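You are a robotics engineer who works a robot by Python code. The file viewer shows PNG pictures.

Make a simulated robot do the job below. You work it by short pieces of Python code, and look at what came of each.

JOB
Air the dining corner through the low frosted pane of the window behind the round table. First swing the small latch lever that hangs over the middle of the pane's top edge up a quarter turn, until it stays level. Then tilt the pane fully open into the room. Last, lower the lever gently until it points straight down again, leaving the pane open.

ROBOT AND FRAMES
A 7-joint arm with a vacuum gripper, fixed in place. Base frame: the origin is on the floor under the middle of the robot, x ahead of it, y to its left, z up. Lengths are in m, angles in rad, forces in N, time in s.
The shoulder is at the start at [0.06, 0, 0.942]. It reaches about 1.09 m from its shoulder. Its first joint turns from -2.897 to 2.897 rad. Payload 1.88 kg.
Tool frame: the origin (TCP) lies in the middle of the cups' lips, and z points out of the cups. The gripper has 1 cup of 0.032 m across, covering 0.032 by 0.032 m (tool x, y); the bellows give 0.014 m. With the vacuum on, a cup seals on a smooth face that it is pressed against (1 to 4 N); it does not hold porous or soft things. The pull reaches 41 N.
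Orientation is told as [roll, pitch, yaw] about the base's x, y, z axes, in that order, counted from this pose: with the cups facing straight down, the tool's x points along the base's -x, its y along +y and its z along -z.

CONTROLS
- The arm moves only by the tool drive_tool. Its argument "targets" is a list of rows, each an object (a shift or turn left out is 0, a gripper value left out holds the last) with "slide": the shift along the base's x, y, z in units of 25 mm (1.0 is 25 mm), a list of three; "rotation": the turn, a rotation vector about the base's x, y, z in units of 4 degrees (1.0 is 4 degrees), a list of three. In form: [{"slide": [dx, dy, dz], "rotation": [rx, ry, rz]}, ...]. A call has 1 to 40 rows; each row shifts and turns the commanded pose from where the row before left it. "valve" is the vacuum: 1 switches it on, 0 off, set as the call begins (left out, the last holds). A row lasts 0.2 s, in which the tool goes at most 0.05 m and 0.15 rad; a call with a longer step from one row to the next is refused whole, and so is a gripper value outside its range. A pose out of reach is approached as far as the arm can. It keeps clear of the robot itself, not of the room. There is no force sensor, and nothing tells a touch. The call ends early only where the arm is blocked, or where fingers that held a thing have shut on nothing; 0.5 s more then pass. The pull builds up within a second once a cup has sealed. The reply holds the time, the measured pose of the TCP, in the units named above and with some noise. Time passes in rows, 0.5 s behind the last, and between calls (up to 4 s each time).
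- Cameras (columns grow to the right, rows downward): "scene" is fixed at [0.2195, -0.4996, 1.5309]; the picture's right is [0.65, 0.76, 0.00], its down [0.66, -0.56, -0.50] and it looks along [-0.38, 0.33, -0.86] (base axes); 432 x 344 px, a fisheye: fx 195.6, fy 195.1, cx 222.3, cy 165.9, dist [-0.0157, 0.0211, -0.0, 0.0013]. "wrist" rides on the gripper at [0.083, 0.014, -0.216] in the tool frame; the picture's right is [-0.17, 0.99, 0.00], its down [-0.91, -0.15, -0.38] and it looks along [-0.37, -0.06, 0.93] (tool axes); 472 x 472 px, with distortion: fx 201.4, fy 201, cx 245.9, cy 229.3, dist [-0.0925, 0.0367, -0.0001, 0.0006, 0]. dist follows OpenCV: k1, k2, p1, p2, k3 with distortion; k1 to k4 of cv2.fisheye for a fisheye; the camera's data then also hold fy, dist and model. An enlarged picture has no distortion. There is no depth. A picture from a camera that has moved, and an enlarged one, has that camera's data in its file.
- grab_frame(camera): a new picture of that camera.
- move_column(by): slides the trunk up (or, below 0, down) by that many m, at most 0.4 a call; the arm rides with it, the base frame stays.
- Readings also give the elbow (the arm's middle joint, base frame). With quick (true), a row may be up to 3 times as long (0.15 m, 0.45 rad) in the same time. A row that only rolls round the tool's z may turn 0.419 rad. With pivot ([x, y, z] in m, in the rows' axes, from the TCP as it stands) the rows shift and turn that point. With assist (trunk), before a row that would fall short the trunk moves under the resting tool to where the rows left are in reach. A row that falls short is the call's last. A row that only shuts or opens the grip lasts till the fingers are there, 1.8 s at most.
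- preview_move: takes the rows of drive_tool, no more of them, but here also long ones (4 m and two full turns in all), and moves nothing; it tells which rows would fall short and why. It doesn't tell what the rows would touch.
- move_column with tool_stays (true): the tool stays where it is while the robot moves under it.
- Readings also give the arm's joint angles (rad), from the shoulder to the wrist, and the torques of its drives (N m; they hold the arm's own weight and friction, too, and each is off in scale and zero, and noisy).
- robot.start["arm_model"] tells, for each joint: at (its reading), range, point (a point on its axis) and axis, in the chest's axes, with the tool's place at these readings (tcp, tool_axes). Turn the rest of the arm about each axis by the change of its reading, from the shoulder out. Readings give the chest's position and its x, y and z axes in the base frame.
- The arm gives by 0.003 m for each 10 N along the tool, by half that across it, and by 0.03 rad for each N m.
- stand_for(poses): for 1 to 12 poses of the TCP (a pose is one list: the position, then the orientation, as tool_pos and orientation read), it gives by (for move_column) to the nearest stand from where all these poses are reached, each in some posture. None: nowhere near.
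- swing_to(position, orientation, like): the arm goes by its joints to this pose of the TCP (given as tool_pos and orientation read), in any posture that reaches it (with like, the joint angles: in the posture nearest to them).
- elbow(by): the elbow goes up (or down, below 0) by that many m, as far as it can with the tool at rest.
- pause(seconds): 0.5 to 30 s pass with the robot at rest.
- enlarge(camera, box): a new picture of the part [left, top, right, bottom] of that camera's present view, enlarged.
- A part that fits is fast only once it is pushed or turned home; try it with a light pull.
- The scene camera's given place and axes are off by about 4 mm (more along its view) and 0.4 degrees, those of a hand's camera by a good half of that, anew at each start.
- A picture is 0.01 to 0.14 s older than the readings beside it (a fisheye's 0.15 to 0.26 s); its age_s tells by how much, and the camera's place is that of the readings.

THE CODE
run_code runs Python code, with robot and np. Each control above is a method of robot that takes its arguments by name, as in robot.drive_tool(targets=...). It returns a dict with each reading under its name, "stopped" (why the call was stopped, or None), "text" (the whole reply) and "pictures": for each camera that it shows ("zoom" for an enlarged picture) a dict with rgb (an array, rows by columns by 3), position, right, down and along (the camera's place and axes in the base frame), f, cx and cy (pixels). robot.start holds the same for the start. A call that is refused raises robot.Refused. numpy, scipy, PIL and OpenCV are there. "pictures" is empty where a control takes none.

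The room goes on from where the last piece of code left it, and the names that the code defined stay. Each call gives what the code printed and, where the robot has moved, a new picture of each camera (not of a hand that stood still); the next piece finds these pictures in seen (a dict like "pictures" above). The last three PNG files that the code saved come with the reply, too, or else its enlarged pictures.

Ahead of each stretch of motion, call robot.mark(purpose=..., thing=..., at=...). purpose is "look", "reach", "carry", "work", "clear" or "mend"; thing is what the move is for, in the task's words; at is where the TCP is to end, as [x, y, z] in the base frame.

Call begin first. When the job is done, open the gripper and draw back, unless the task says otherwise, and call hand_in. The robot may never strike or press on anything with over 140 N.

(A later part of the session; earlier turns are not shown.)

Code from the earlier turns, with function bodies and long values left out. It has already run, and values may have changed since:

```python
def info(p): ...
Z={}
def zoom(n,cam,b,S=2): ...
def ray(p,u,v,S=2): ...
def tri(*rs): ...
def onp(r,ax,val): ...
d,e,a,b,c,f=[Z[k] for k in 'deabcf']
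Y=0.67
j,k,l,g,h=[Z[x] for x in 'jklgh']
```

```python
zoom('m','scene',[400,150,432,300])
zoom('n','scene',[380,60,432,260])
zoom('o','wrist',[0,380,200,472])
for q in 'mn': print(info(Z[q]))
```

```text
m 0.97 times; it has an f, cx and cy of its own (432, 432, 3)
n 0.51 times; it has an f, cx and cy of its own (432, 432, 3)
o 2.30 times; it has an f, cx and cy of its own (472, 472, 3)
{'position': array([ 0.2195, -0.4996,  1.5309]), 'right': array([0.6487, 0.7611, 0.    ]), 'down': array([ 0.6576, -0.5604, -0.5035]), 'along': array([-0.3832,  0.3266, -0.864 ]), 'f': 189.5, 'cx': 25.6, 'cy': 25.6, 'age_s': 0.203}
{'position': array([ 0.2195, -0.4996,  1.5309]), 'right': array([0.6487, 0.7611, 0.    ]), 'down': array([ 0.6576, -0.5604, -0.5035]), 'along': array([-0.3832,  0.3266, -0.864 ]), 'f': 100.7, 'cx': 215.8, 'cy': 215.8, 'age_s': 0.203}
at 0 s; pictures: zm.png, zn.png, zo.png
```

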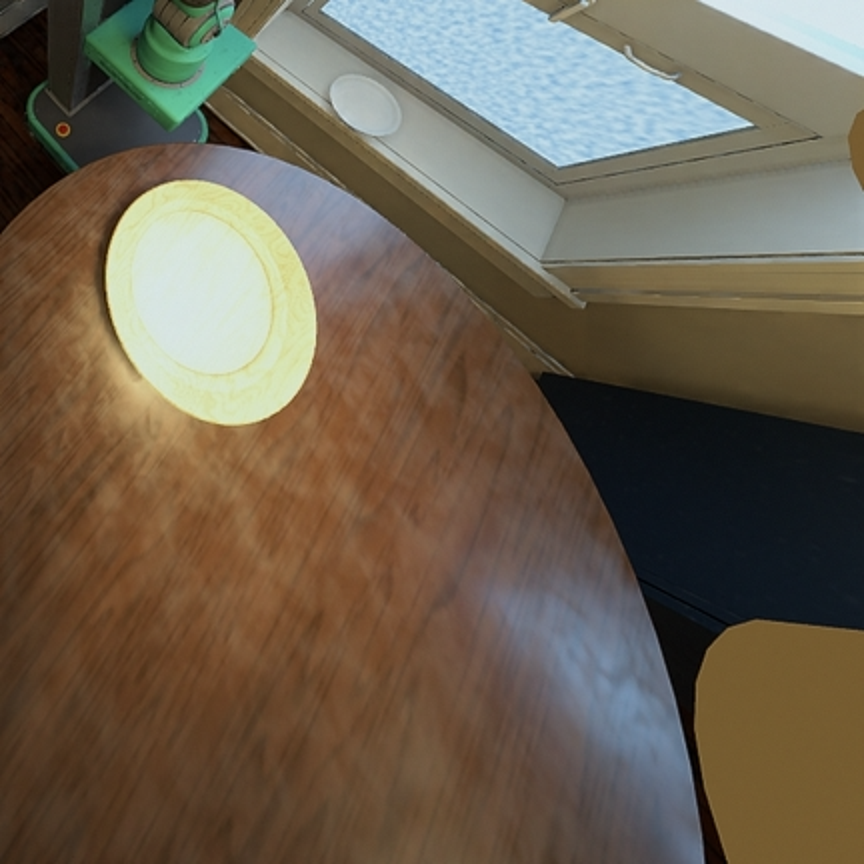

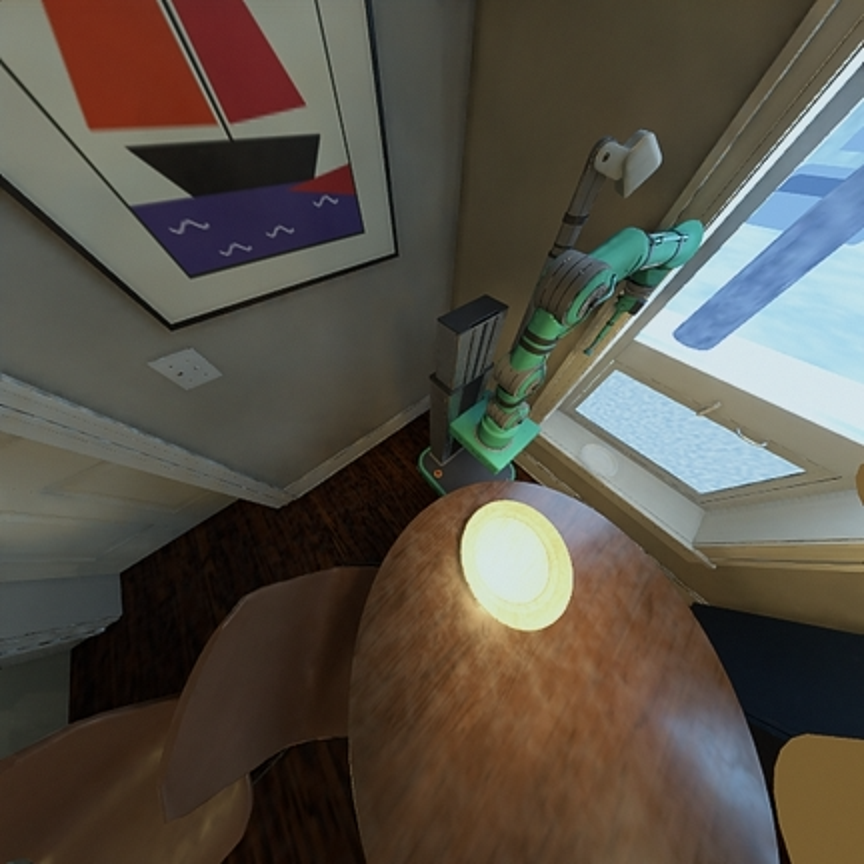

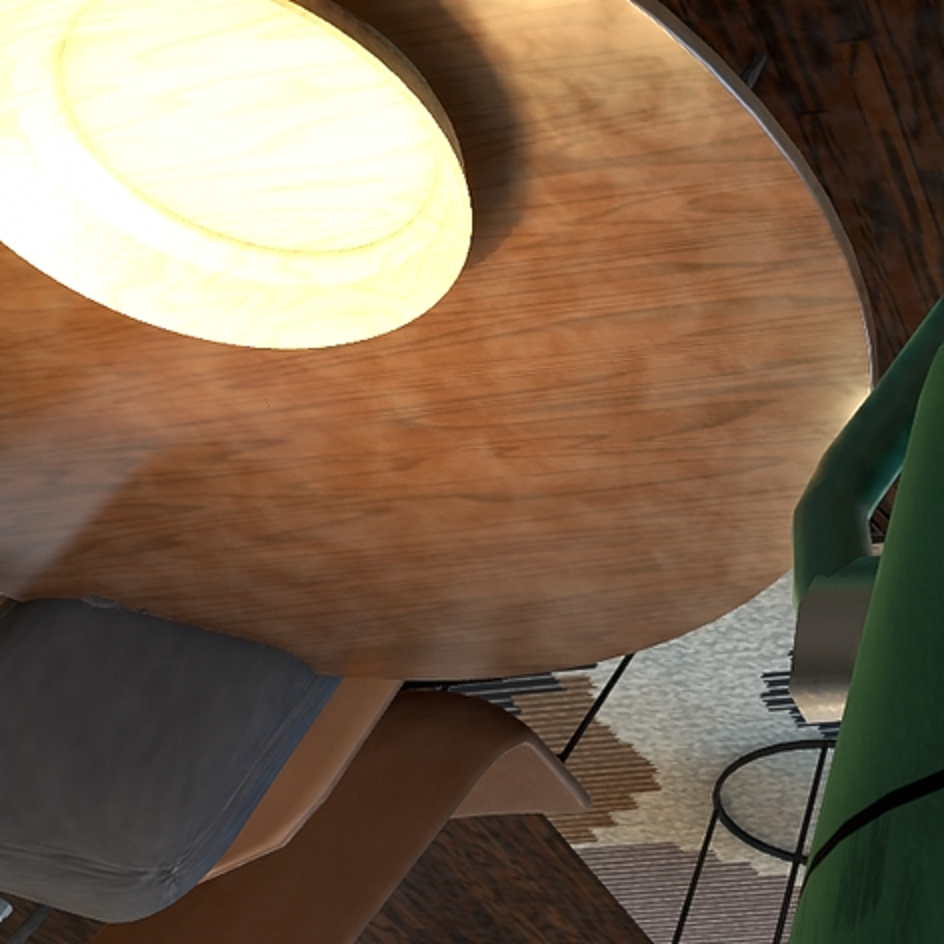

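```python
from scipy.spatial.transform import Rotation as Rot, Slerp
from scipy.optimize import least_squares
print('plate corners',tri(ray(k,166,476),ray(j,293,247)),tri(ray(k,381,436),ray(j,358,184)))
AM=robot.start['arm_model']
R0=np.diag([-1.,1,-1])
def ori2R(o): return Rot.from_euler('xyz',o).as_matrix()@R0
def R2ori(R): return Rot.from_matrix(R@R0).as_euler('xyz')
def fk(q,chest=(0,0,0.942)):
    R=np.eye(3);t=np.zeros(3);pts=[]
    for i in range(7):
        p=np.array(AM['point'][i]);ax=np.array(AM['axis'][i]);ax/=np.linalg.norm(ax)
        pts.append(R@p+t+chest)
        Ri=Rot.from_rotvec(ax*(q[i]-AM['at'][i])).as_matrix()
        t=R@(p-Ri@p)+t;R=R@Ri
    return R@np.array(AM['tcp'])+t+chest, R@np.array(AM['tool_axes']).T, np.array(pts)
lo,hi=np.array(AM['range']).T
def ik(p,R,q0,chest=(0,0,0.942),w=0.003):
    def fn(q):
        a,B,_=fk(q,chest); return np.r_[a-p,0.3*Rot.from_matrix(B@R.T).as_rotvec(),w*(q-q0)]
    r=least_squares(fn,np.clip(q0,lo+1e-4,hi-1e-4),bounds=(lo,hi)); return r.x,np.linalg.norm(r.fun[:6])
def Rtool(pitch_down=0,yaw=0,roll=0):
    B=np.array([[0,1,0],[0,0,1],[1,0,0.]])
    return Rot.from_euler('z',yaw,degrees=True).as_matrix()@Rot.from_euler('x',-pitch_down,degrees=True).as_matrix()@B@Rot.from_euler('z',roll,degrees=True).as_matrix()
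def rows_from(p0,Ra,poses):
    out=[]
    for p,R in poses:
        out.append({'slide':list(map(float,(p-p0)/0.025)),'rotation':list(map(float,np.degrees(Rot.from_matrix(R@Ra.T).as_rotvec())/4))}); p0,Ra=p,R
    return out
def maxstep(rows): return max(np.linalg.norm(r['slide'])*.025 for r in rows),max(np.radians(4*np.linalg.norm(r['rotation'])) for r in rows)
def ease(n):
    s=np.arange(1,n+1)/n; return 0.5*s+0.5*(3*s**2-2*s**3)
last=robot.start
P=np.array(last['tool_pos']);RR=ori2R(last['orientation'])
def wpath(p0,Ra,p1,Rb,n,L=0.306):
    sl=Slerp([0,1],Rot.from_matrix([Ra,Rb]));w0=p0-L*Ra[:,2];w1=p1-L*Rb[:,2];out=[]
    for s in ease(n):
        R=sl(min(s,1)).as_matrix();out.append((w0+(w1-w0)*s+L*R[:,2],R))
    return out
path=wpath(P,RR,np.array([0.52,0.56,0.87]),Rtool(12),22)
q=np.array(last['joint angles'])
for p,R in path:
    q,er=ik(p,R,q);_,_,pts=fk(q)
    print(p.round(3),'cam',(p+R@[0.083,0.014,-0.216]).round(3),'el',pts[3].round(2),'w',pts[5].round(2),q.round(2),round(er,4))
rows=rows_from(P,RR,path);print(maxstep(rows))
print(robot.preview_move(targets=rows)['text'])
q1=q.copy()
for ch in (0.942,0.8,0.7):
  q=q1.copy();print(ch)
  for th in (0,10,20,30,40,50):
    Rx=Rot.from_euler('x',th,degrees=True).as_matrix()
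    p=np.array([0.57,0.67,0.47])+Rx@np.array([0,0.016,0.34]);R=Rx@Rtool(0)
    q,er=ik(p,R,q,(0,0,ch));_,_,pts=fk(q,(0,0,ch))
    print(th,p.round(3),'el',pts[3].round(2),'w',pts[5].round(2),q.round(2),round(er,4))
```

```text
plate corners (array([ 0.1764, -0.1115,  0.7474]), [0.0032093648427642635, 0.0032093648427643034]) (array([0.1744, 0.2021, 0.7235]), [0.0013651982226257858, 0.0013651982226257605])
[0.114 0.38  1.019] cam [0.038 0.391 1.238] el [ 0.06 -0.01  1.34] w [0.12 0.37 1.33] [-1.41 -0.22  0.2   1.72 -0.49  1.7   0.92] 0.0
[0.118 0.387 1.008] cam [0.048 0.394 1.229] el [ 0.06 -0.01  1.33] w [0.14 0.37 1.31] [-1.37 -0.23  0.22  1.74 -0.42  1.63  0.95] 0.0
[0.122 0.396 0.995] cam [0.062 0.397 1.219] el [ 0.06 -0.01  1.33] w [0.15 0.36 1.3 ] [-1.33 -0.24  0.25  1.76 -0.34  1.55  0.97] 0.0
[0.128 0.406 0.982] cam [0.077 0.4   1.208] el [ 0.06 -0.01  1.33] w [0.17 0.36 1.28] [-1.28 -0.25  0.28  1.78 -0.25  1.46  0.99] 0.0
[0.135 0.418 0.968] cam [0.095 0.404 1.196] el [ 0.06 -0.    1.33] w [0.19 0.35 1.26] [-1.23 -0.26  0.31  1.8  -0.14  1.37  1.  ] 0.0
[0.145 0.43  0.955] cam [0.114 0.407 1.184] el [0.06 0.   1.33] w [0.2  0.35 1.24] [-1.18 -0.26  0.34  1.82 -0.03  1.28  0.99] 0.0
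[0.156 0.444 0.943] cam [0.136 0.41  1.172] el [0.07 0.01 1.33] w [0.23 0.34 1.22] [-1.12 -0.26  0.37  1.83  0.09  1.2   0.97] 0.0
[0.17  0.459 0.932] cam [0.161 0.413 1.159] el [0.07 0.02 1.32] w [0.25 0.34 1.2 ] [-1.07 -0.25  0.41  1.84  0.22  1.13  0.93] 0.0
[0.187 0.473 0.922] cam [0.187 0.415 1.147] el [0.08 0.03 1.32] w [0.27 0.33 1.18] [-1.01 -0.24  0.45  1.83  0.36  1.07  0.88] 0.0
[0.206 0.488 0.914] cam [0.214 0.416 1.134] el [0.09 0.04 1.32] w [0.29 0.32 1.16] [-0.95 -0.22  0.49  1.82  0.5   1.03  0.81] 0.0
[0.228 0.502 0.907] cam [0.243 0.416 1.122] el [0.1  0.05 1.31] w [0.32 0.32 1.13] [-0.9  -0.19  0.53  1.81  0.64  1.01  0.73] 0.0
[0.253 0.515 0.901] cam [0.274 0.416 1.109] el [0.12 0.06 1.3 ] w [0.34 0.31 1.11] [-0.84 -0.16  0.58  1.78  0.78  1.    0.66] 0.0
[0.279 0.527 0.896] cam [0.304 0.414 1.096] el [0.13 0.07 1.3 ] w [0.36 0.3  1.09] [-0.79 -0.12  0.62  1.74  0.9   1.01  0.58] 0.0
[0.307 0.537 0.892] cam [0.335 0.41  1.084] el [0.15 0.08 1.29] w [0.38 0.3  1.07] [-0.75 -0.08  0.65  1.71  1.02  1.03  0.51] 0.0
[0.337 0.546 0.888] cam [0.366 0.406 1.071] el [0.17 0.09 1.27] w [0.41 0.29 1.05] [-0.7  -0.03  0.68  1.66  1.11  1.06  0.46] 0.0
[0.367 0.552 0.885] cam [0.396 0.401 1.059] el [0.19 0.1  1.26] w [0.43 0.29 1.03] [-0.66  0.02  0.71  1.62  1.2   1.1   0.41] 0.0
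[0.397 0.557 0.882] cam [0.425 0.395 1.046] el [0.21 0.11 1.25] w [0.45 0.28 1.01] [-0.63  0.07  0.72  1.57  1.27  1.13  0.38] 0.0
[0.426 0.56  0.88 ] cam [0.452 0.389 1.035] el [0.23 0.11 1.24] w [0.47 0.28 0.99] [-0.6   0.12  0.74  1.53  1.33  1.17  0.36] 0.0
[0.454 0.561 0.877] cam [0.477 0.383 1.023] el [0.24 0.12 1.23] w [0.48 0.27 0.97] [-0.57  0.17  0.74  1.49  1.38  1.2   0.35] 0.0
[0.479 0.561 0.875] cam [0.499 0.377 1.013] el [0.26 0.12 1.22] w [0.5  0.27 0.96] [-0.55  0.22  0.75  1.45  1.42  1.23  0.35] 0.0
[0.501 0.561 0.872] cam [0.518 0.371 1.004] el [0.27 0.12 1.21] w [0.51 0.26 0.94] [-0.53  0.26  0.75  1.41  1.45  1.25  0.35] 0.0
[0.52 0.56 0.87] cam [0.534 0.366 0.996] el [0.28 0.12 1.2 ] w [0.52 0.26 0.93] [-0.52  0.3   0.75  1.38  1.48  1.27  0.35] 0.0
(np.float64(0.03092772608240678), np.float64(0.11223087930506576))
every row is in reach
0.942
0 [0.57  0.686 0.81 ] el [0.34 0.21 1.06] w [0.57 0.38 0.81] [-0.64  0.82  0.62  0.95  1.69  1.36  0.26] 0.0
10 [0.57  0.627 0.808] el [0.35 0.18 1.04] w [0.57 0.33 0.75] [-0.57  0.83  0.74  0.93  1.64  1.67  0.03] 0.0
20 [0.57  0.569 0.795] el [0.36 0.17 0.99] w [0.57 0.28 0.69] [-0.5   0.9   0.84  0.83  1.53  1.98 -0.16] 0.0
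30 [0.57  0.514 0.772] el [0.37 0.15 0.93] w [0.57 0.25 0.62] [-0.45  1.05  0.92  0.65  1.38  2.28 -0.34] 0.0
40 [0.57  0.464 0.741] el [0.35 0.13 0.85] w [0.57 0.23 0.54] [-0.42  1.28  0.95  0.35  1.25  2.56 -0.48] 0.0
50 [0.57  0.42  0.701] el [0.33 0.12 0.75] w [0.57 0.22 0.47] [-0.41  1.66  0.79  0.04  1.2   2.78 -0.55] 0.0001
0.8
0 [0.57  0.686 0.81 ] el [0.31 0.18 1.01] w [0.57 0.38 0.81] [-0.64  0.58  0.58  1.05  1.64  1.26  0.47] 0.0
10 [0.57  0.627 0.808] el [0.32 0.16 0.99] w [0.57 0.33 0.75] [-0.57  0.55  0.71  1.09  1.65  1.56  0.21] 0.0
20 [0.57  0.569 0.795] el [0.33 0.15 0.96] w [0.57 0.28 0.69] [-0.51  0.57  0.84  1.05  1.58  1.88 -0.01] 0.0
30 [0.57  0.514 0.772] el [0.34 0.14 0.91] w [0.57 0.25 0.62] [-0.46  0.65  0.97  0.92  1.45  2.2  -0.23] 0.0
40 [0.57  0.464 0.741] el [0.35 0.13 0.84] w [0.57 0.23 0.54] [-0.42  0.78  1.12  0.66  1.29  2.52 -0.43] 0.0
50 [0.57  0.42  0.701] el [0.33 0.12 0.75] w [0.57 0.22 0.47] [-0.41  1.01  1.25  0.23  1.18  2.8  -0.57] 0.0001
0.7
0 [0.57  0.686 0.81 ] el [0.28 0.17 0.95] w [0.57 0.38 0.81] [-0.64  0.48  0.5   1.07  1.58  1.19  0.67] 0.0
10 [0.57  0.627 0.808] el [0.29 0.15 0.95] w [0.57 0.33 0.75] [-0.57  0.41  0.64  1.14  1.65  1.46  0.39] 0.0
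20 [0.57  0.569 0.795] el [0.3  0.13 0.92] w [0.57 0.28 0.69] [-0.51  0.4   0.77  1.15  1.62  1.77  0.15] 0.0
30 [0.57  0.514 0.772] el [0.32 0.13 0.88] w [0.57 0.25 0.62] [-0.46  0.44  0.92  1.07  1.52  2.1  -0.08] 0.0
40 [0.57  0.464 0.741] el [0.33 0.12 0.82] w [0.57 0.23 0.54] [-0.42  0.52  1.09  0.87  1.38  2.43 -0.31] 0.0
50 [0.57  0.42  0.701] el [0.32 0.12 0.74] w [0.57 0.22 0.47] [-0.41  0.66  1.32  0.49  1.24  2.74 -0.5 ] 0.0001
at 0 s; pictures: scene, wrist
```

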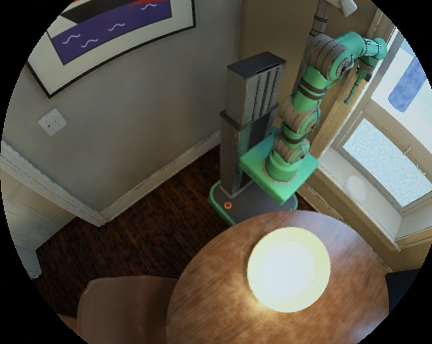

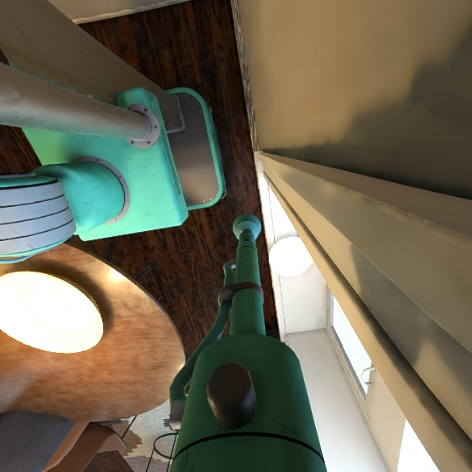

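```python
from math import comb
def bez(ctrl,Ra,Rb,n,rs=lambda s:s):
    ctrl=np.array(ctrl,float);m=len(ctrl)-1;sl=Slerp([0,1],Rot.from_matrix([Ra,Rb]));out=[]
    for s in ease(n):
        out.append((sum(comb(m,i)*s**i*(1-s)**(m-i)*ctrl[i] for i in range(m+1)),sl(float(np.clip(rs(s),0,1))).as_matrix()))
    return out
def check(path,every=1):
    q=np.array(last['joint angles']);ch=np.array(last['chest position'])
    for i,(p,R) in enumerate(path):
        q,er=ik(p,R,q,ch);_,_,pts=fk(q,ch)
        if i%every==0 or i==len(path)-1: print(p.round(3),'cam',(p+R@[0.083,0.014,-0.216]).round(3),'el',pts[3].round(2),'w',pts[5].round(2),q.round(2),round(er,4))
    rows=rows_from(P,RR,path);print(maxstep(rows))
    print(robot.preview_move(targets=rows)['text'])
path=bez([P,[0.46,0.35,0.93],[0.535,0.57,0.86]],RR,Rtool(8),20)
check(path)
```

```text
[0.132 0.374 1.024] cam [0.056 0.384 1.243] el [ 0.06 -0.01  1.34] w [0.14 0.36 1.33] [-1.35 -0.23  0.2   1.72 -0.49  1.72  0.86] 0.0
[0.156 0.373 1.017] cam [0.089 0.377 1.239] el [ 0.06 -0.01  1.33] w [0.18 0.35 1.32] [-1.25 -0.24  0.21  1.74 -0.41  1.66  0.82] 0.0
[0.182 0.372 1.009] cam [0.126 0.37  1.234] el [ 0.05 -0.01  1.33] w [0.22 0.33 1.31] [-1.14 -0.25  0.23  1.76 -0.32  1.6   0.76] 0.0
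[0.212 0.373 1.   ] cam [0.166 0.362 1.227] el [ 0.06 -0.01  1.33] w [0.26 0.32 1.3 ] [-1.02 -0.25  0.25  1.77 -0.23  1.55  0.7 ] 0.0
[0.242 0.375 0.99 ] cam [0.209 0.353 1.219] el [0.06 0.   1.33] w [0.3  0.3  1.28] [-0.9  -0.23  0.27  1.77 -0.12  1.51  0.63] 0.0
[0.273 0.378 0.98 ] cam [0.252 0.345 1.209] el [0.07 0.01 1.33] w [0.34 0.28 1.26] [-0.78 -0.19  0.29  1.75 -0.01  1.48  0.56] 0.0
[0.305 0.384 0.97 ] cam [0.295 0.337 1.196] el [0.09 0.03 1.33] w [0.38 0.26 1.24] [-0.68 -0.15  0.32  1.74  0.1   1.46  0.5 ] 0.0
[0.335 0.391 0.959] cam [0.336 0.329 1.182] el [0.12 0.04 1.32] w [0.42 0.25 1.21] [-0.6  -0.09  0.34  1.71  0.21  1.44  0.45] 0.0
[0.364 0.4   0.948] cam [0.375 0.323 1.167] el [0.14 0.05 1.32] w [0.46 0.23 1.19] [-0.53 -0.03  0.37  1.68  0.32  1.43  0.4 ] 0.0
[0.392 0.411 0.937] cam [0.41  0.318 1.149] el [0.17 0.06 1.31] w [0.48 0.22 1.16] [-0.48  0.03  0.39  1.65  0.43  1.42  0.37] 0.0
[0.417 0.424 0.927] cam [0.442 0.315 1.13 ] el [0.19 0.06 1.29] w [0.51 0.21 1.13] [-0.44  0.09  0.42  1.61  0.55  1.41  0.35] 0.0
[0.44  0.439 0.917] cam [0.469 0.314 1.11 ] el [0.22 0.07 1.28] w [0.53 0.21 1.1 ] [-0.42  0.15  0.44  1.58  0.66  1.4   0.33] 0.0
[0.46  0.455 0.907] cam [0.492 0.316 1.09 ] el [0.24 0.08 1.27] w [0.54 0.2  1.06] [-0.41  0.21  0.47  1.56  0.78  1.39  0.32] 0.0
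[0.478 0.473 0.898] cam [0.51  0.32  1.069] el [0.26 0.08 1.25] w [0.55 0.21 1.03] [-0.4   0.26  0.49  1.53  0.9   1.38  0.3 ] 0.0
[0.493 0.491 0.89 ] cam [0.524 0.325 1.049] el [0.27 0.09 1.24] w [0.55 0.21 1.01] [-0.41  0.3   0.51  1.51  1.02  1.38  0.29] 0.0
[0.506 0.509 0.882] cam [0.535 0.333 1.03 ] el [0.28 0.1  1.23] w [0.55 0.22 0.98] [-0.42  0.35  0.53  1.49  1.14  1.37  0.28] 0.0
[0.516 0.526 0.875] cam [0.542 0.341 1.012] el [0.29 0.11 1.21] w [0.55 0.23 0.95] [-0.44  0.38  0.55  1.47  1.25  1.36  0.27] 0.0
[0.524 0.543 0.869] cam [0.546 0.35  0.997] el [0.3  0.12 1.2 ] w [0.55 0.24 0.93] [-0.47  0.42  0.57  1.46  1.35  1.36  0.25] 0.0
[0.53  0.558 0.864] cam [0.548 0.359 0.983] el [0.3  0.13 1.19] w [0.54 0.26 0.92] [-0.49  0.45  0.58  1.44  1.45  1.36  0.24] 0.0
[0.535 0.57  0.86 ] cam [0.549 0.368 0.972] el [0.31 0.14 1.18] w [0.54 0.27 0.9 ] [-0.51  0.47  0.59  1.43  1.52  1.36  0.23] 0.0
(np.float64(0.033356643107213695), np.float64(0.1257664478869635))
every row is in reach
at 0 s; pictures: scene, wrist
```

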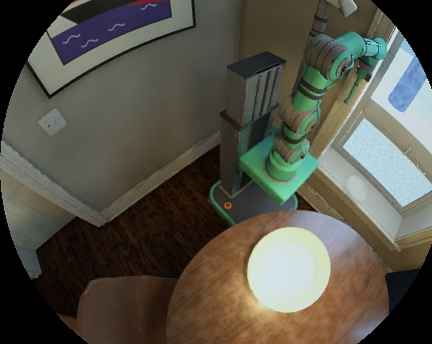

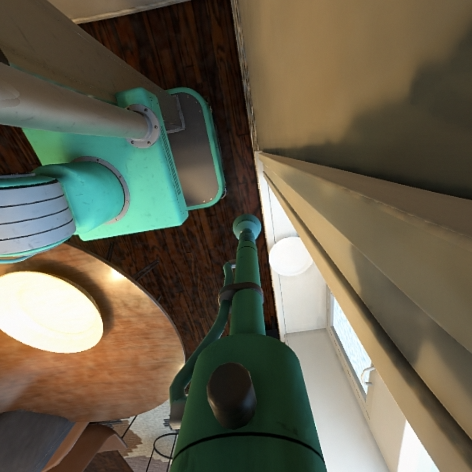

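```python
def go(path,**kw):
    global P,RR,last
    rows=rows_from(P,RR,path)
    last=robot.drive_tool(targets=rows,**kw)
    P,RR=path[-1]
    print(last['text']);print('stopped',last['stopped'])
    print('err mm',(np.array(last['tool_pos'])-P)*1000,'rot',Rot.from_matrix(ori2R(last['orientation'])@RR.T).as_rotvec())
robot.mark(purpose='reach',thing='latch lever',at=[0.535,0.57,0.86])
go(path,valve=0)
zoom('p','wrist',[0,0,472,472])
zoom('q','wrist',[220,130,320,240])
zoom('r','scene',[370,120,420,170])
```

```text
time: 5.1
tool_pos: [0.536, 0.5692, 0.8609]
orientation: [0.031, 1.43, -1.539]
joint angles: [-0.508, 0.459, 0.593, 1.433, 1.515, 1.363, 0.232]
joint torques: [1.32, -16.56, -11.87, -5.11, 0.43, 0.85, 0.07]
elbow: [0.305, 0.133, 1.1831]
joints allow a turn about the tool's z of: [2.793, -3.665]
trunk travel left (down, up): [-0.385, 0.205]
chest position: [0.0002, 0.001, 0.942]
chest axes: [[1.0, 0.0, -0.0006], [0.0, 1.0, -0.0009], [0.0006, 0.0009, 1.0]]
stopped None
err mm [ 1.  -0.8  0.9] rot [-0.0011 -0.0044  0.0011]
p 0.94 times; it has an f, cx and cy of its own (472, 472, 3)
q 4.16 times; it has an f, cx and cy of its own (472, 472, 3)
r 3.28 times; it has an f, cx and cy of its own (432, 432, 3)
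at 5 s; pictures: scene, wrist, zp.png, zq.png, zr.png
```

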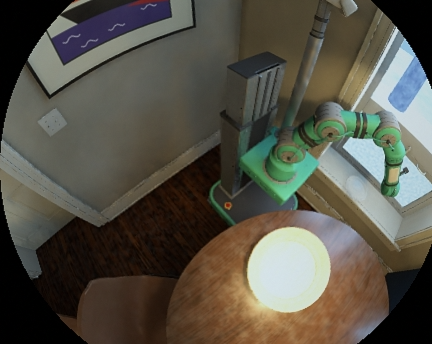

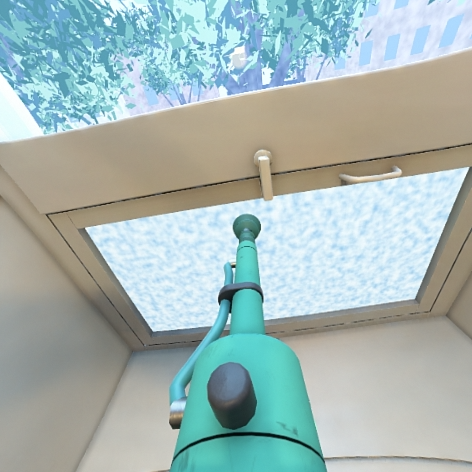

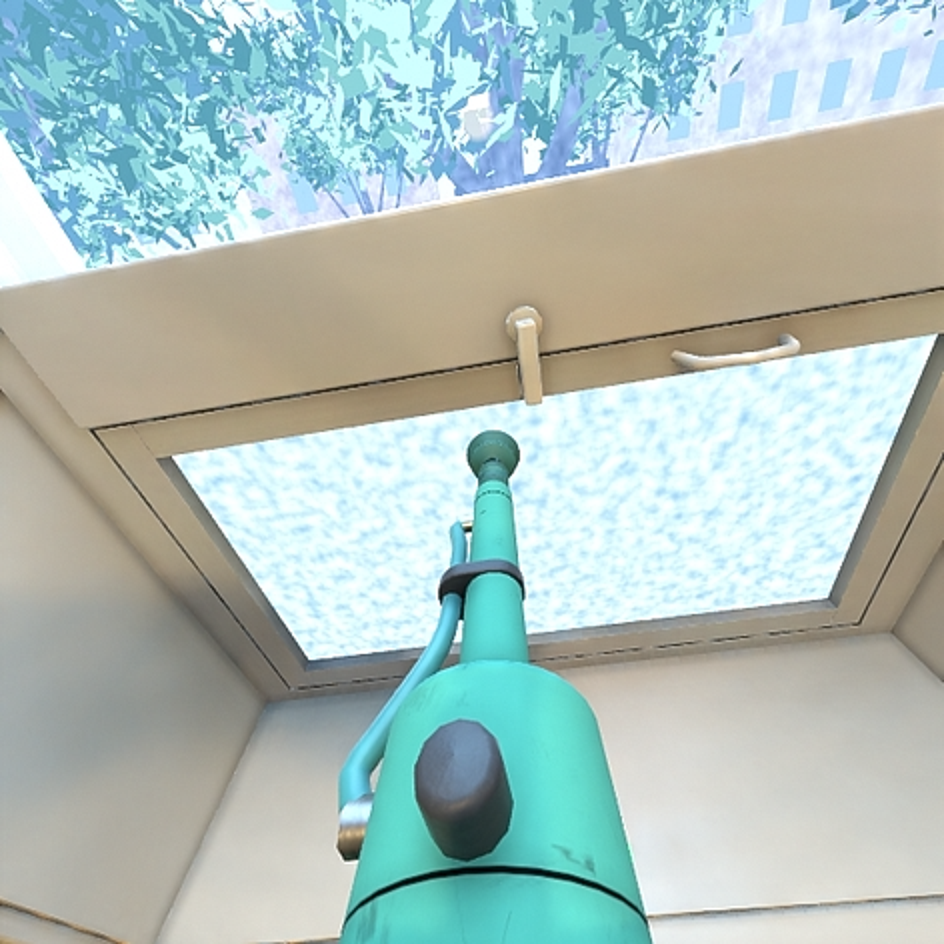

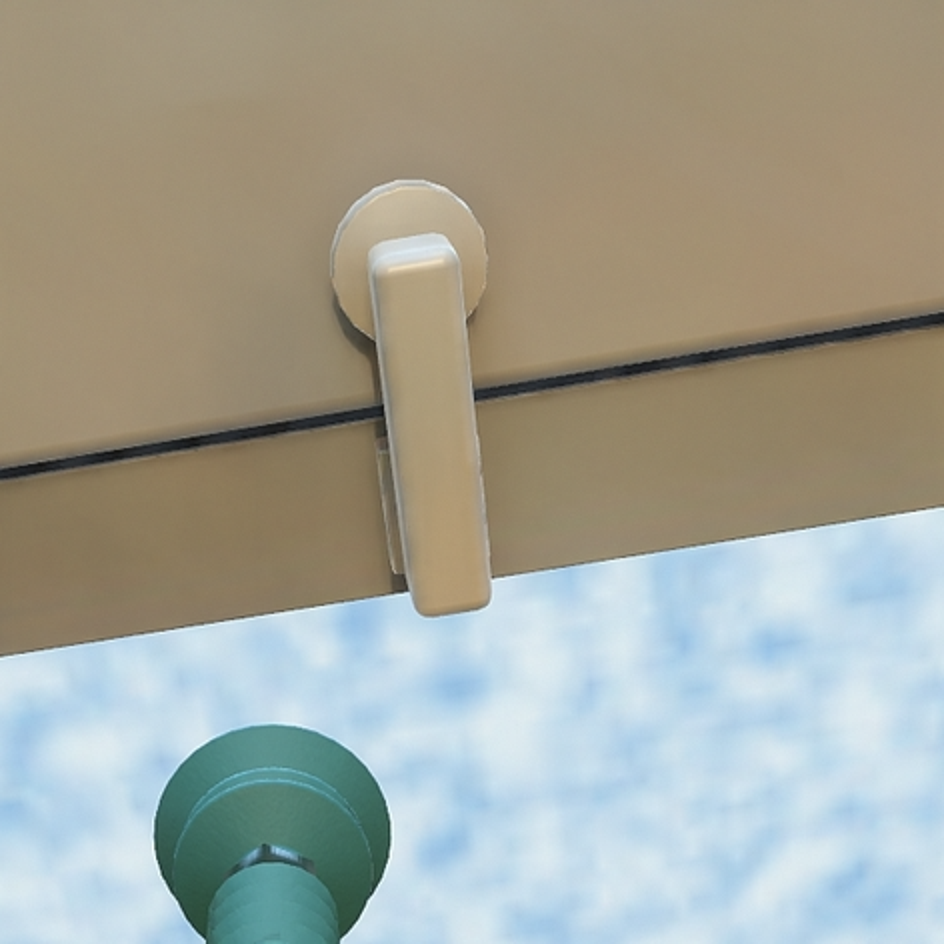

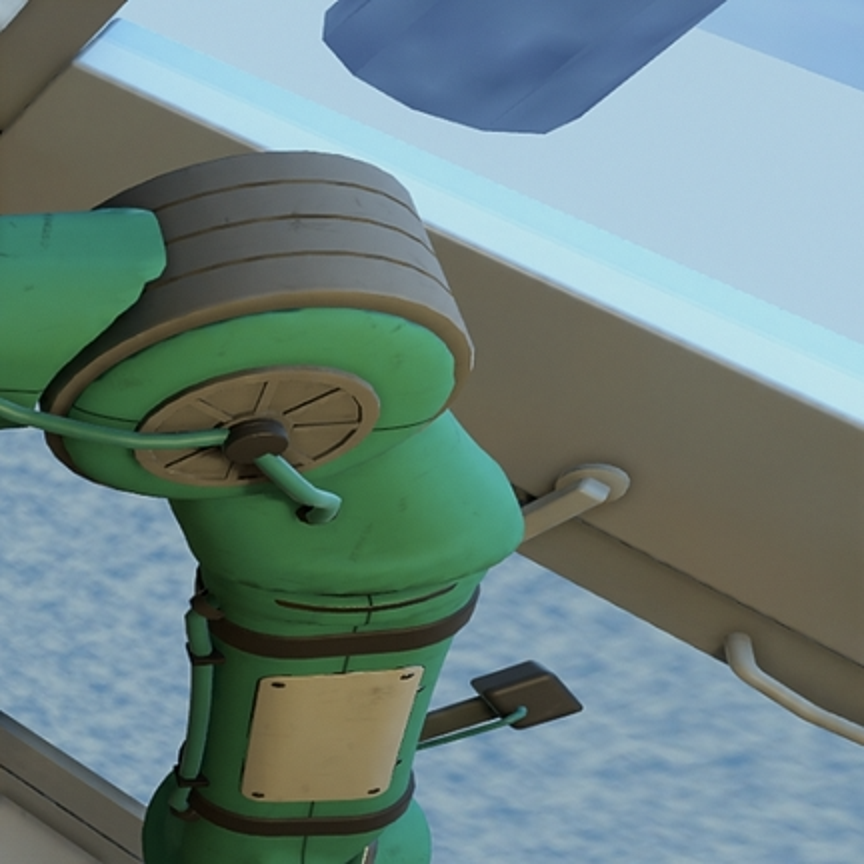

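```python
zoom('s','wrist',[35,190,115,270])
zoom('t','wrist',[385,265,460,340])
zoom('u','wrist',[115,300,185,370])
```

```text
s 5.32 times; it has an f, cx and cy of its own (472, 472, 3)
t 5.75 times; it has an f, cx and cy of its own (472, 472, 3)
u 6.11 times; it has an f, cx and cy of its own (472, 472, 3)
at 5 s; pictures: zs.png, zt.png, zu.png
```

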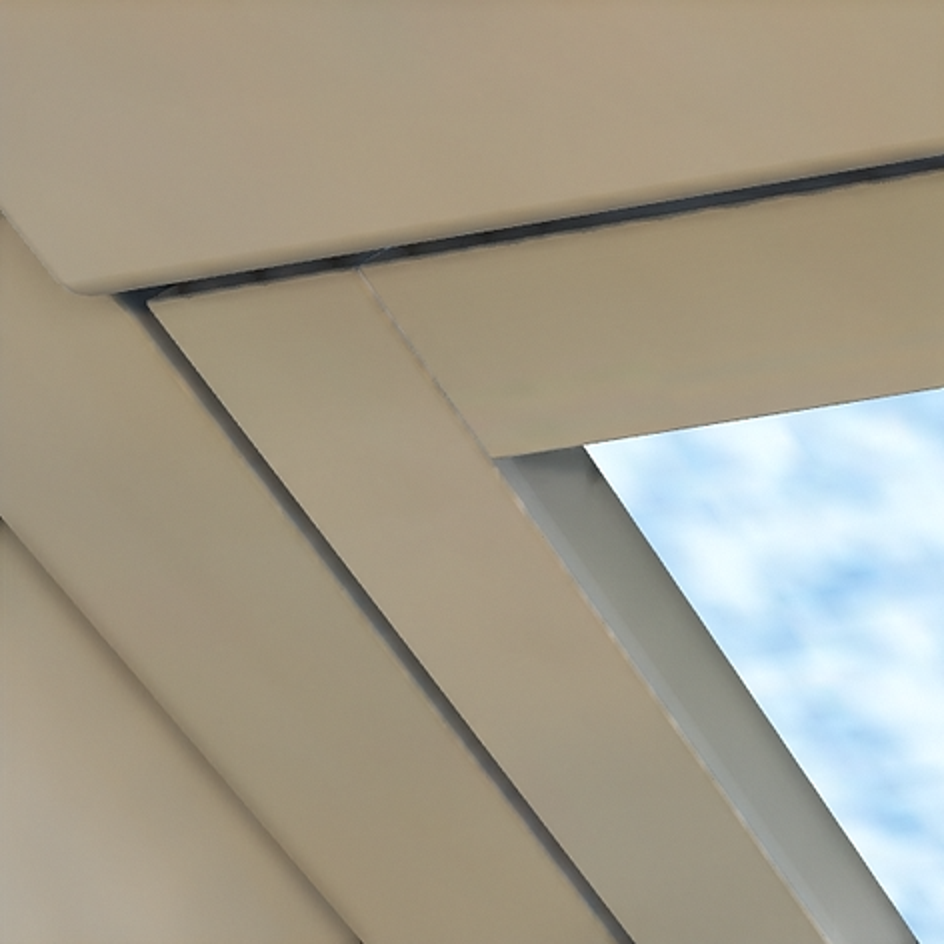

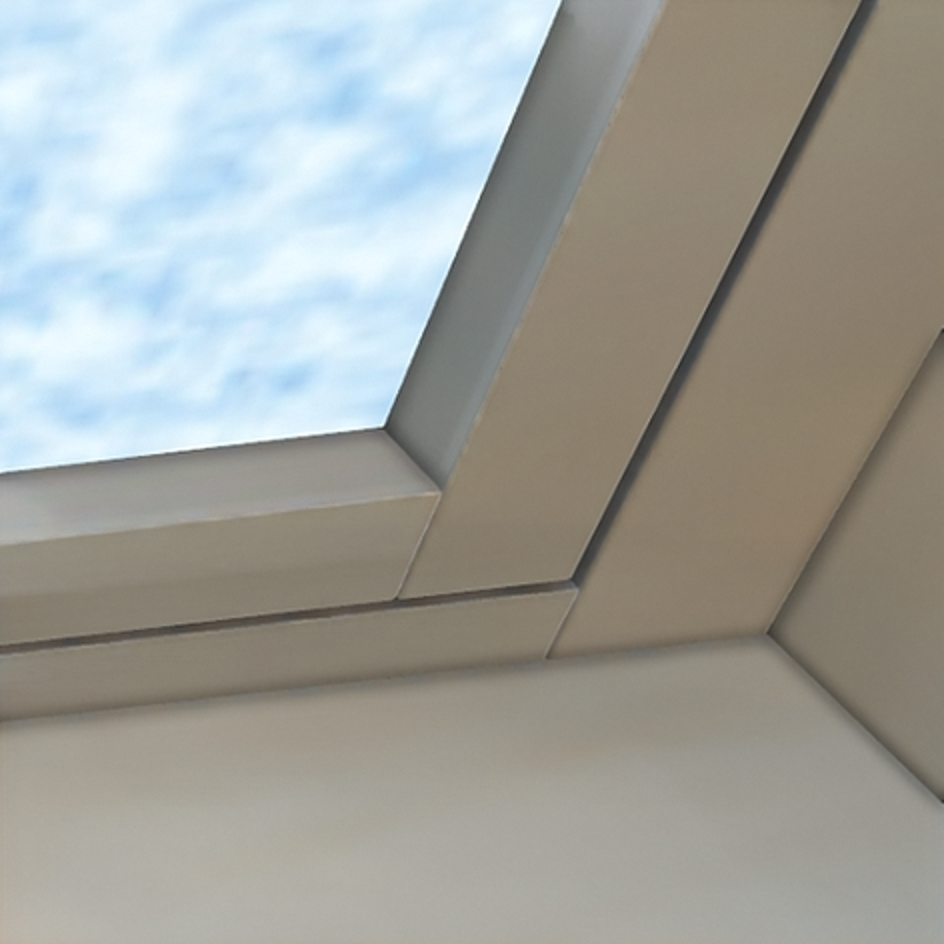

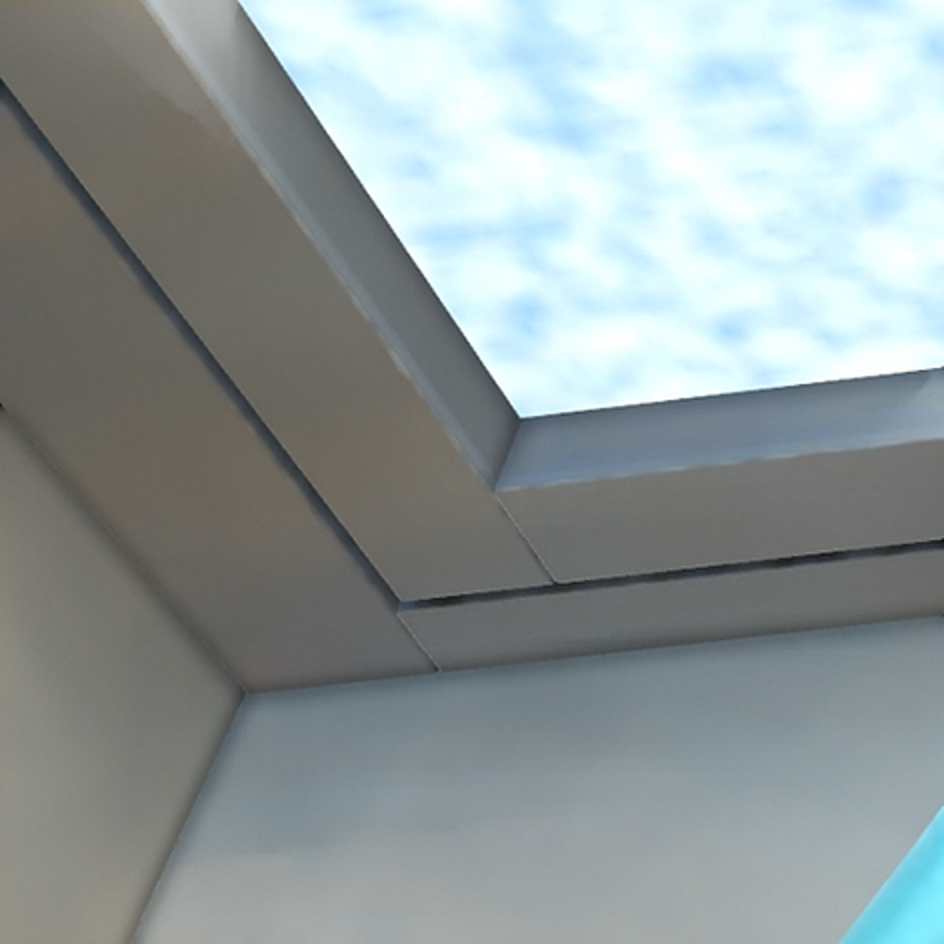

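```python
zoom('v','wrist',[330,135,410,215])
zoom('w','wrist',[232,143,295,206])
zoom('x','wrist',[212,200,282,270])
```

```text
v 5.36 times; it has an f, cx and cy of its own (472, 472, 3)
w 7.27 times; it has an f, cx and cy of its own (472, 472, 3)
x 6.70 times; it has an f, cx and cy of its own (472, 472, 3)
at 5 s; pictures: zv.png, zw.png, zx.png
```

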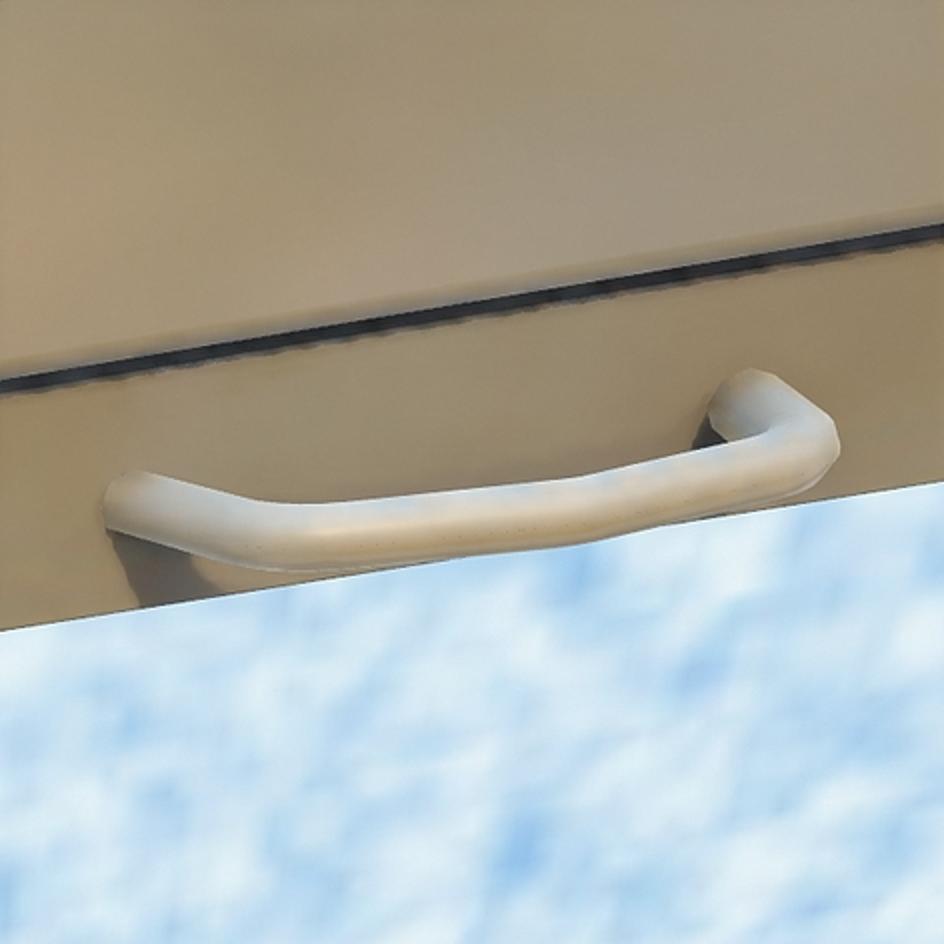

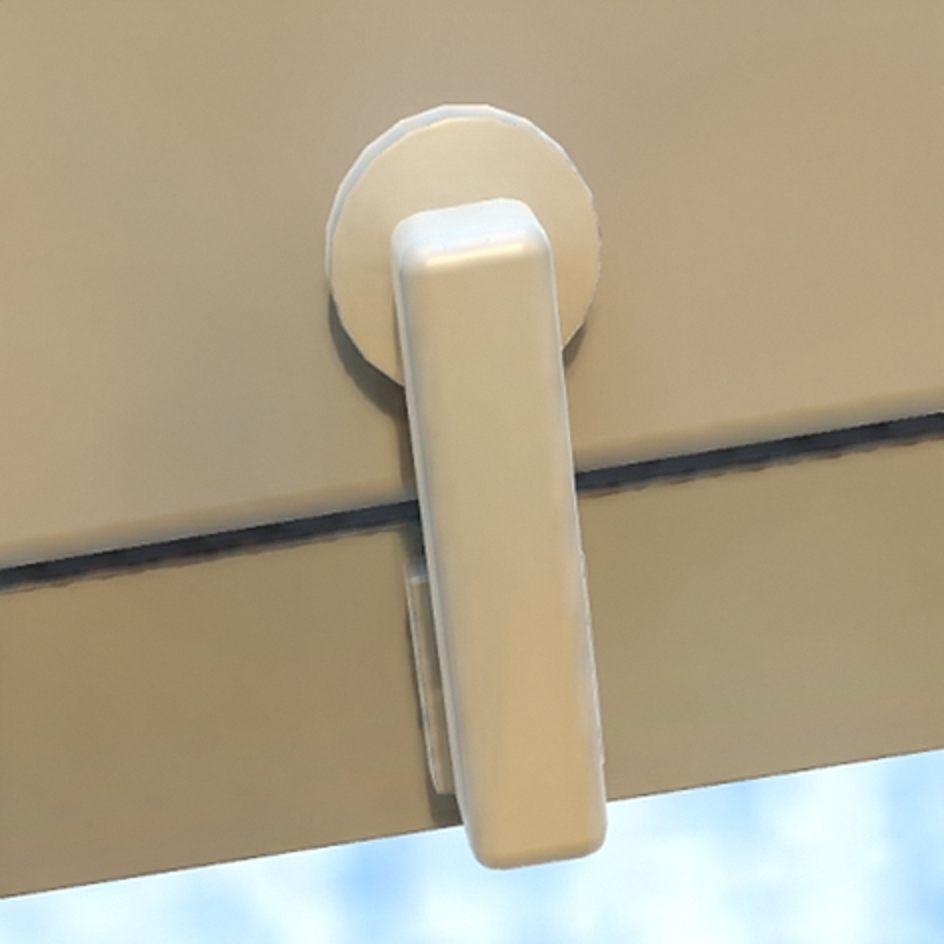

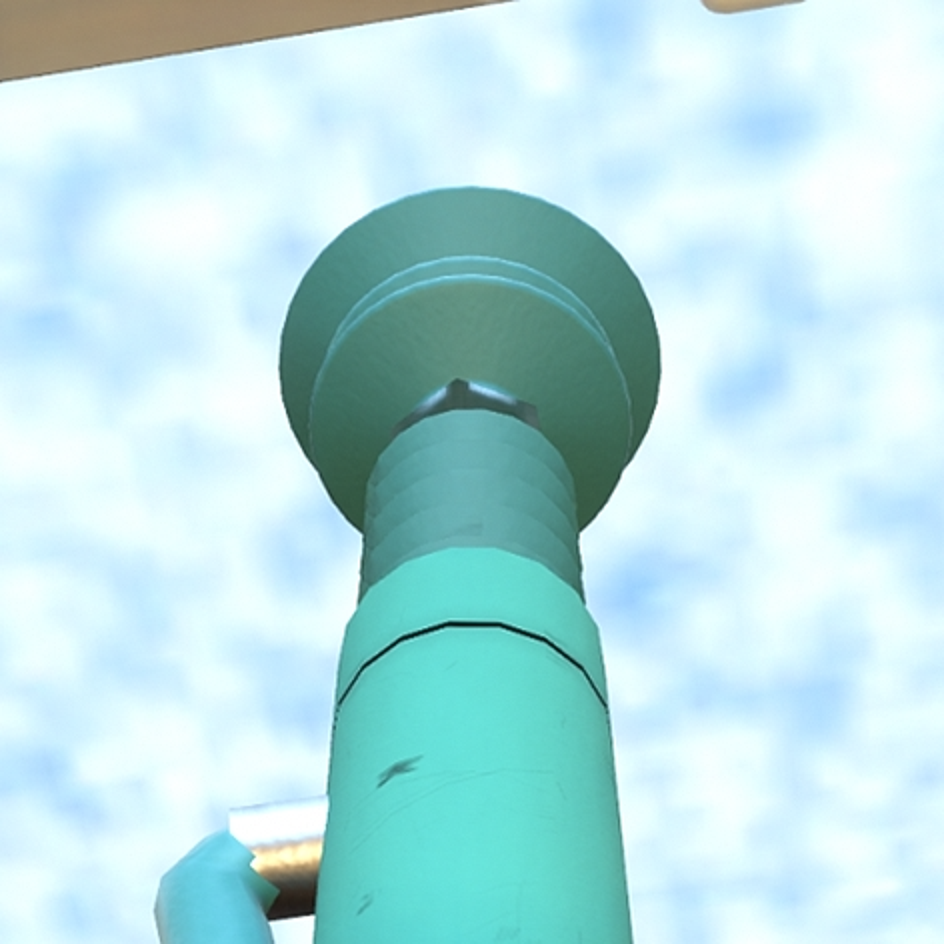

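```python
for n in 'pqstuvwx': print(n,Z[n]['position'],Z[n]['along'])
def camM(p): return np.array([p['right'],p['down'],p['along']]).T
def corr(p,dx):
    M=camM(p); q=dict(p); M2=M@Rot.from_rotvec(dx[3:]).as_matrix()
    q['position']=p['position']+M@dx[:3]; q['right'],q['down'],q['along']=M2.T; return q
def proj(p,X,S=2):
    c_=np.linalg.solve(camM(p),np.array(X)-p['position']); return (np.array([p['f']*c_[0]/c_[2]+p['cx'],p['f']*c_[1]/c_[2]+p['cy']])+.5)*S-.5
isS=lambda p: p['rgb'].shape[0]==432
init=dict(Y=.67,yaw=0,xl=.19,xr=.949,zb=.472,zt=.88,w=.035,g=.016,rl=.143,rr=.996,rz=.447,h1=.688,h2=.771,hz=.862,px=.57,pz=.9,ro=.004,lf=.02,lt=.905,lb=.845)
keys=list(init)
def pts(v):
    Yy=v['Y'];w=v['w']
    D=dict(sTL=(v['xl'],Yy,v['zt']),sBL=(v['xl'],Yy,v['zb']),sBR=(v['xr'],Yy,v['zb']),iTL=(v['xl']+w,Yy,v['zt']-w),iBL=(v['xl']+w,Yy,v['zb']+w),iBR=(v['xr']-w,Yy,v['zb']+w),
      gBR=(v['xr']-w,Yy+v['g'],v['zb']+w),gBL=(v['xl']+w,Yy+v['g'],v['zb']+w),rL=(v['rl'],Yy,v['rz']),rR=(v['rr'],Yy,v['rz']),h1=(v['h1'],Yy,v['hz']),h2=(v['h2'],Yy,v['hz']),
      rose=(v['px'],Yy-v['ro'],v['pz']),lt=(v['px'],Yy-v['lf'],v['lt']),lb=(v['px'],Yy-v['lf'],v['lb']))
    return {k:np.array([a,b+v['yaw']*(a-.57),c]) for k,(a,b,c) in D.items()}
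obs=[('d','rR',206,292,1.5),('d','sBR',218,272,2),('d','iBR',240,279,1.5),('d','gBR',263,276,1.5),('d','h2',574,742,4),('d','h1',590,612,6),
('e','rR',290,680,1.5),('e','sBR',263,632,1.5),('e','iBR',264,593,1.5),('e','gBR',271,581,1.5),('e','h1',471,226,3),('e','h2',630,306,3),
('c','sTL',517,289,2),('c','sBL',82,739,2),('c','iTL',531,373,1.5),('c','iBL',158,740,2),('c','gBL',166,730,1.5),('c','rL',5,722,2),
('g','rose',686,484,3),('g','lt',682,505,4),('g','lb',421,637,4),
('s','sTL',147,302,2),('s','iTL',494,459,2),('t','gBR',385,428,2),('t','iBR',441,491,2),('t','sBR',571,578,2),('t','rR',767,633,2),
('u','gBL',520,418,2),('u','iBL',496,490,2),('u','sBL',401,601,2),('u','rL',245,692,2),('v','h1',134,501,5),('v','h2',745,405,5),
('w','rose',464,254,3),('w','lt',477,250,6),('w','lb',540,862,4)]
tool1=np.array(last['tool_pos'])
cupcam=camM(robot.start['pictures']['wrist']).T@(np.array(robot.start['tool_pos'])-robot.start['pictures']['wrist']['position'])
print('cup in cam',cupcam, camM(seen['wrist']).T@(tool1-seen['wrist']['position']))
Mt=np.array([[-0.1677,0.9859,0],[-0.9148,-0.1551,-0.373],[-0.3676,-0.0636,0.9278]]).T
print(Mt.T@-np.array([0.083,0.014,-0.216]))
def res(x):
    ds,dw=x[:6],x[6:12];d0,d1=x[12:18],x[18:24];v=dict(zip(keys,x[24:]));D=pts(v);r=[]
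    for n,k_,u,v_,sg in obs:
        p=Z[n];p=corr(p,ds if isS(p) else dw+(d0 if n in 'df' else d1)); r+=list((proj(p,D[k_])-[u,v_])/sg)
    p=Z['x'];X=p['position']+camM(p)@cupcam
    r+=list((proj(corr(p,dw),X)-[470,368])/8)
    r+=list((proj(corr(Z['c'],ds),robot.start['tool_pos'])-[276,222])/2.5)
    r+=list(ds/[.004,.004,.006,.006,.006,.006])+list(dw/[.002,.002,.003,.004,.004,.004])+list(d0/([.0005]*3+[.001]*3))+list(d1/([.0005]*3+[.001]*3))
    return np.array(r)
sol=least_squares(res,np.r_[np.zeros(24),list(init.values())],x_scale=0.01)
cov=np.linalg.inv(sol.jac.T@sol.jac);sd=np.sqrt(np.diag(cov))
DS,DW=sol.x[:6],sol.x[6:12];print(DS,DW,sol.x[12:24]);V=dict(zip(keys,sol.x[24:]))
for k_,s_ in zip(keys,sd[24:]): print(k_,round(V[k_],4),round(s_,4))
print(sol.fun.round(1))
```

```text
p [0.5494 0.3682 0.9734] [-0.06    0.865  -0.4981]
q [0.5494 0.3682 0.9734] [-0.06    0.865  -0.4981]
s [0.5494 0.3682 0.9734] [-0.06    0.865  -0.4981]
t [0.5494 0.3682 0.9734] [-0.06    0.865  -0.4981]
u [0.5494 0.3682 0.9734] [-0.06    0.865  -0.4981]
v [0.5494 0.3682 0.9734] [-0.06    0.865  -0.4981]
w [0.5494 0.3682 0.9734] [-0.06    0.865  -0.4981]
x [0.5494 0.3682 0.9734] [-0.06    0.865  -0.4981]
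cup in cam [-0.0005 -0.0021  0.2326] [ 0.     -0.0029  0.2307]
[ 0.0001 -0.0025  0.2318]
[-0.0016 -0.0026 -0.0012  0.0064  0.0068  0.0022] [-0.0011  0.0002 -0.0011 -0.0007 -0.0011 -0.0004] [ 0.0001  0.      0.     -0.0003  0.0003 -0.0001 -0.      0.     -0.
  0.0002 -0.0003  0.0001]
Y 0.6699 0.0016
yaw -0.0012 0.0023
xl 0.1936 0.001
xr 0.946 0.0021
zb 0.4835 0.002
zt 0.8865 0.0012
w 0.0347 0.0002
g 0.0152 0.0003
rl 0.145 0.0012
rr 0.9943 0.0024
rz 0.4564 0.0021
h1 0.6885 0.0013
h2 0.7722 0.0014
hz 0.8684 0.0012
px 0.5692 0.0009
pz 0.9153 0.0013
ro 0.0156 0.0026
lf 0.0289 0.0027
lt 0.918 0.0014
lb 0.8588 0.0017
[ 0.4 -0.5  1.   0.9 -0.4  0.1 -0.4  0.3 -0.1 -0.5  0.  -0.4  1.1  0.4
  0.6  0.1 -0.3  0.  -1.4  0.4  0.4 -0.6 -0.8 -0.  -0.1 -0.2  0.7  0.1
 -0.4  0.4 -0.8 -0.   1.  -0.9 -0.4 -0.4 -0.   0.1  0.5 -0.1 -0.2  0.3
 -0.3 -0.8  0.2  0.8 -0.4  0.1  1.4 -0.4 -1.1  0.6 -0.3 -0.   0.8  0.5
 -1.7 -0.2  1.2 -0.2  0.2  0.1  0.1  0.1  0.4 -0.5 -0.2 -0.  -0.5  0.4
  0.5 -0.2 -0.3 -0.2 -0.1 -0.1 -0.4 -0.6 -0.2  1.1  1.1  0.4 -0.6  0.1
 -0.4 -0.2 -0.3 -0.1  0.1  0.   0.  -0.3  0.3 -0.1 -0.   0.1 -0.1  0.2
 -0.3  0.1]
at 5 s; pictures: none, as the robot has not moved
```

```python
def cz(n): return corr(Z[n],DS if isS(Z[n]) else DW)
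print('transom left end',onp(ray(cz('s'),30,248),0,V['xl']-0.003))
path=bez([P,[0.60,0.59,0.868],[0.599,0.644,0.869]],RR,Rtool(0),8)
robot.mark(purpose='reach',thing='latch lever',at=[0.599,0.644,0.869])
go(path)
zoom('w2','wrist',[185,165,270,250])
zoom('v2','wrist',[300,150,420,270])
zoom('r2','scene',[370,120,420,170])
```

```text
transom left end [0.1906 0.6639 0.8988]
time: 7.3
tool_pos: [0.5999, 0.6438, 0.8688]
orientation: [-0.459, 1.566, -2.026]
joint angles: [-0.557, 0.759, 0.485, 1.108, 1.58, 1.403, 0.312]
joint torques: [0.29, -19.83, -12.59, -5.91, 0.62, 0.92, 0.03]
elbow: [0.3433, 0.1773, 1.1118]
joints allow a turn about the tool's z of: [2.618, -3.491]
trunk travel left (down, up): [-0.385, 0.205]
chest position: [0.0005, 0.0013, 0.942]
chest axes: [[1.0, 0.0, -0.0008], [0.0, 1.0, -0.0011], [0.0008, 0.0011, 1.0]]
stopped None
err mm [ 0.9 -0.2 -0.2] rot [-0.0043  0.0021  0.0038]
w2 5.46 times; it has an f, cx and cy of its own (472, 472, 3)
v2 3.64 times; it has an f, cx and cy of its own (472, 472, 3)
r2 3.28 times; it has an f, cx and cy of its own (432, 432, 3)
at 7 s; pictures: scene, wrist, zw2.png, zv2.png, zr2.png
```

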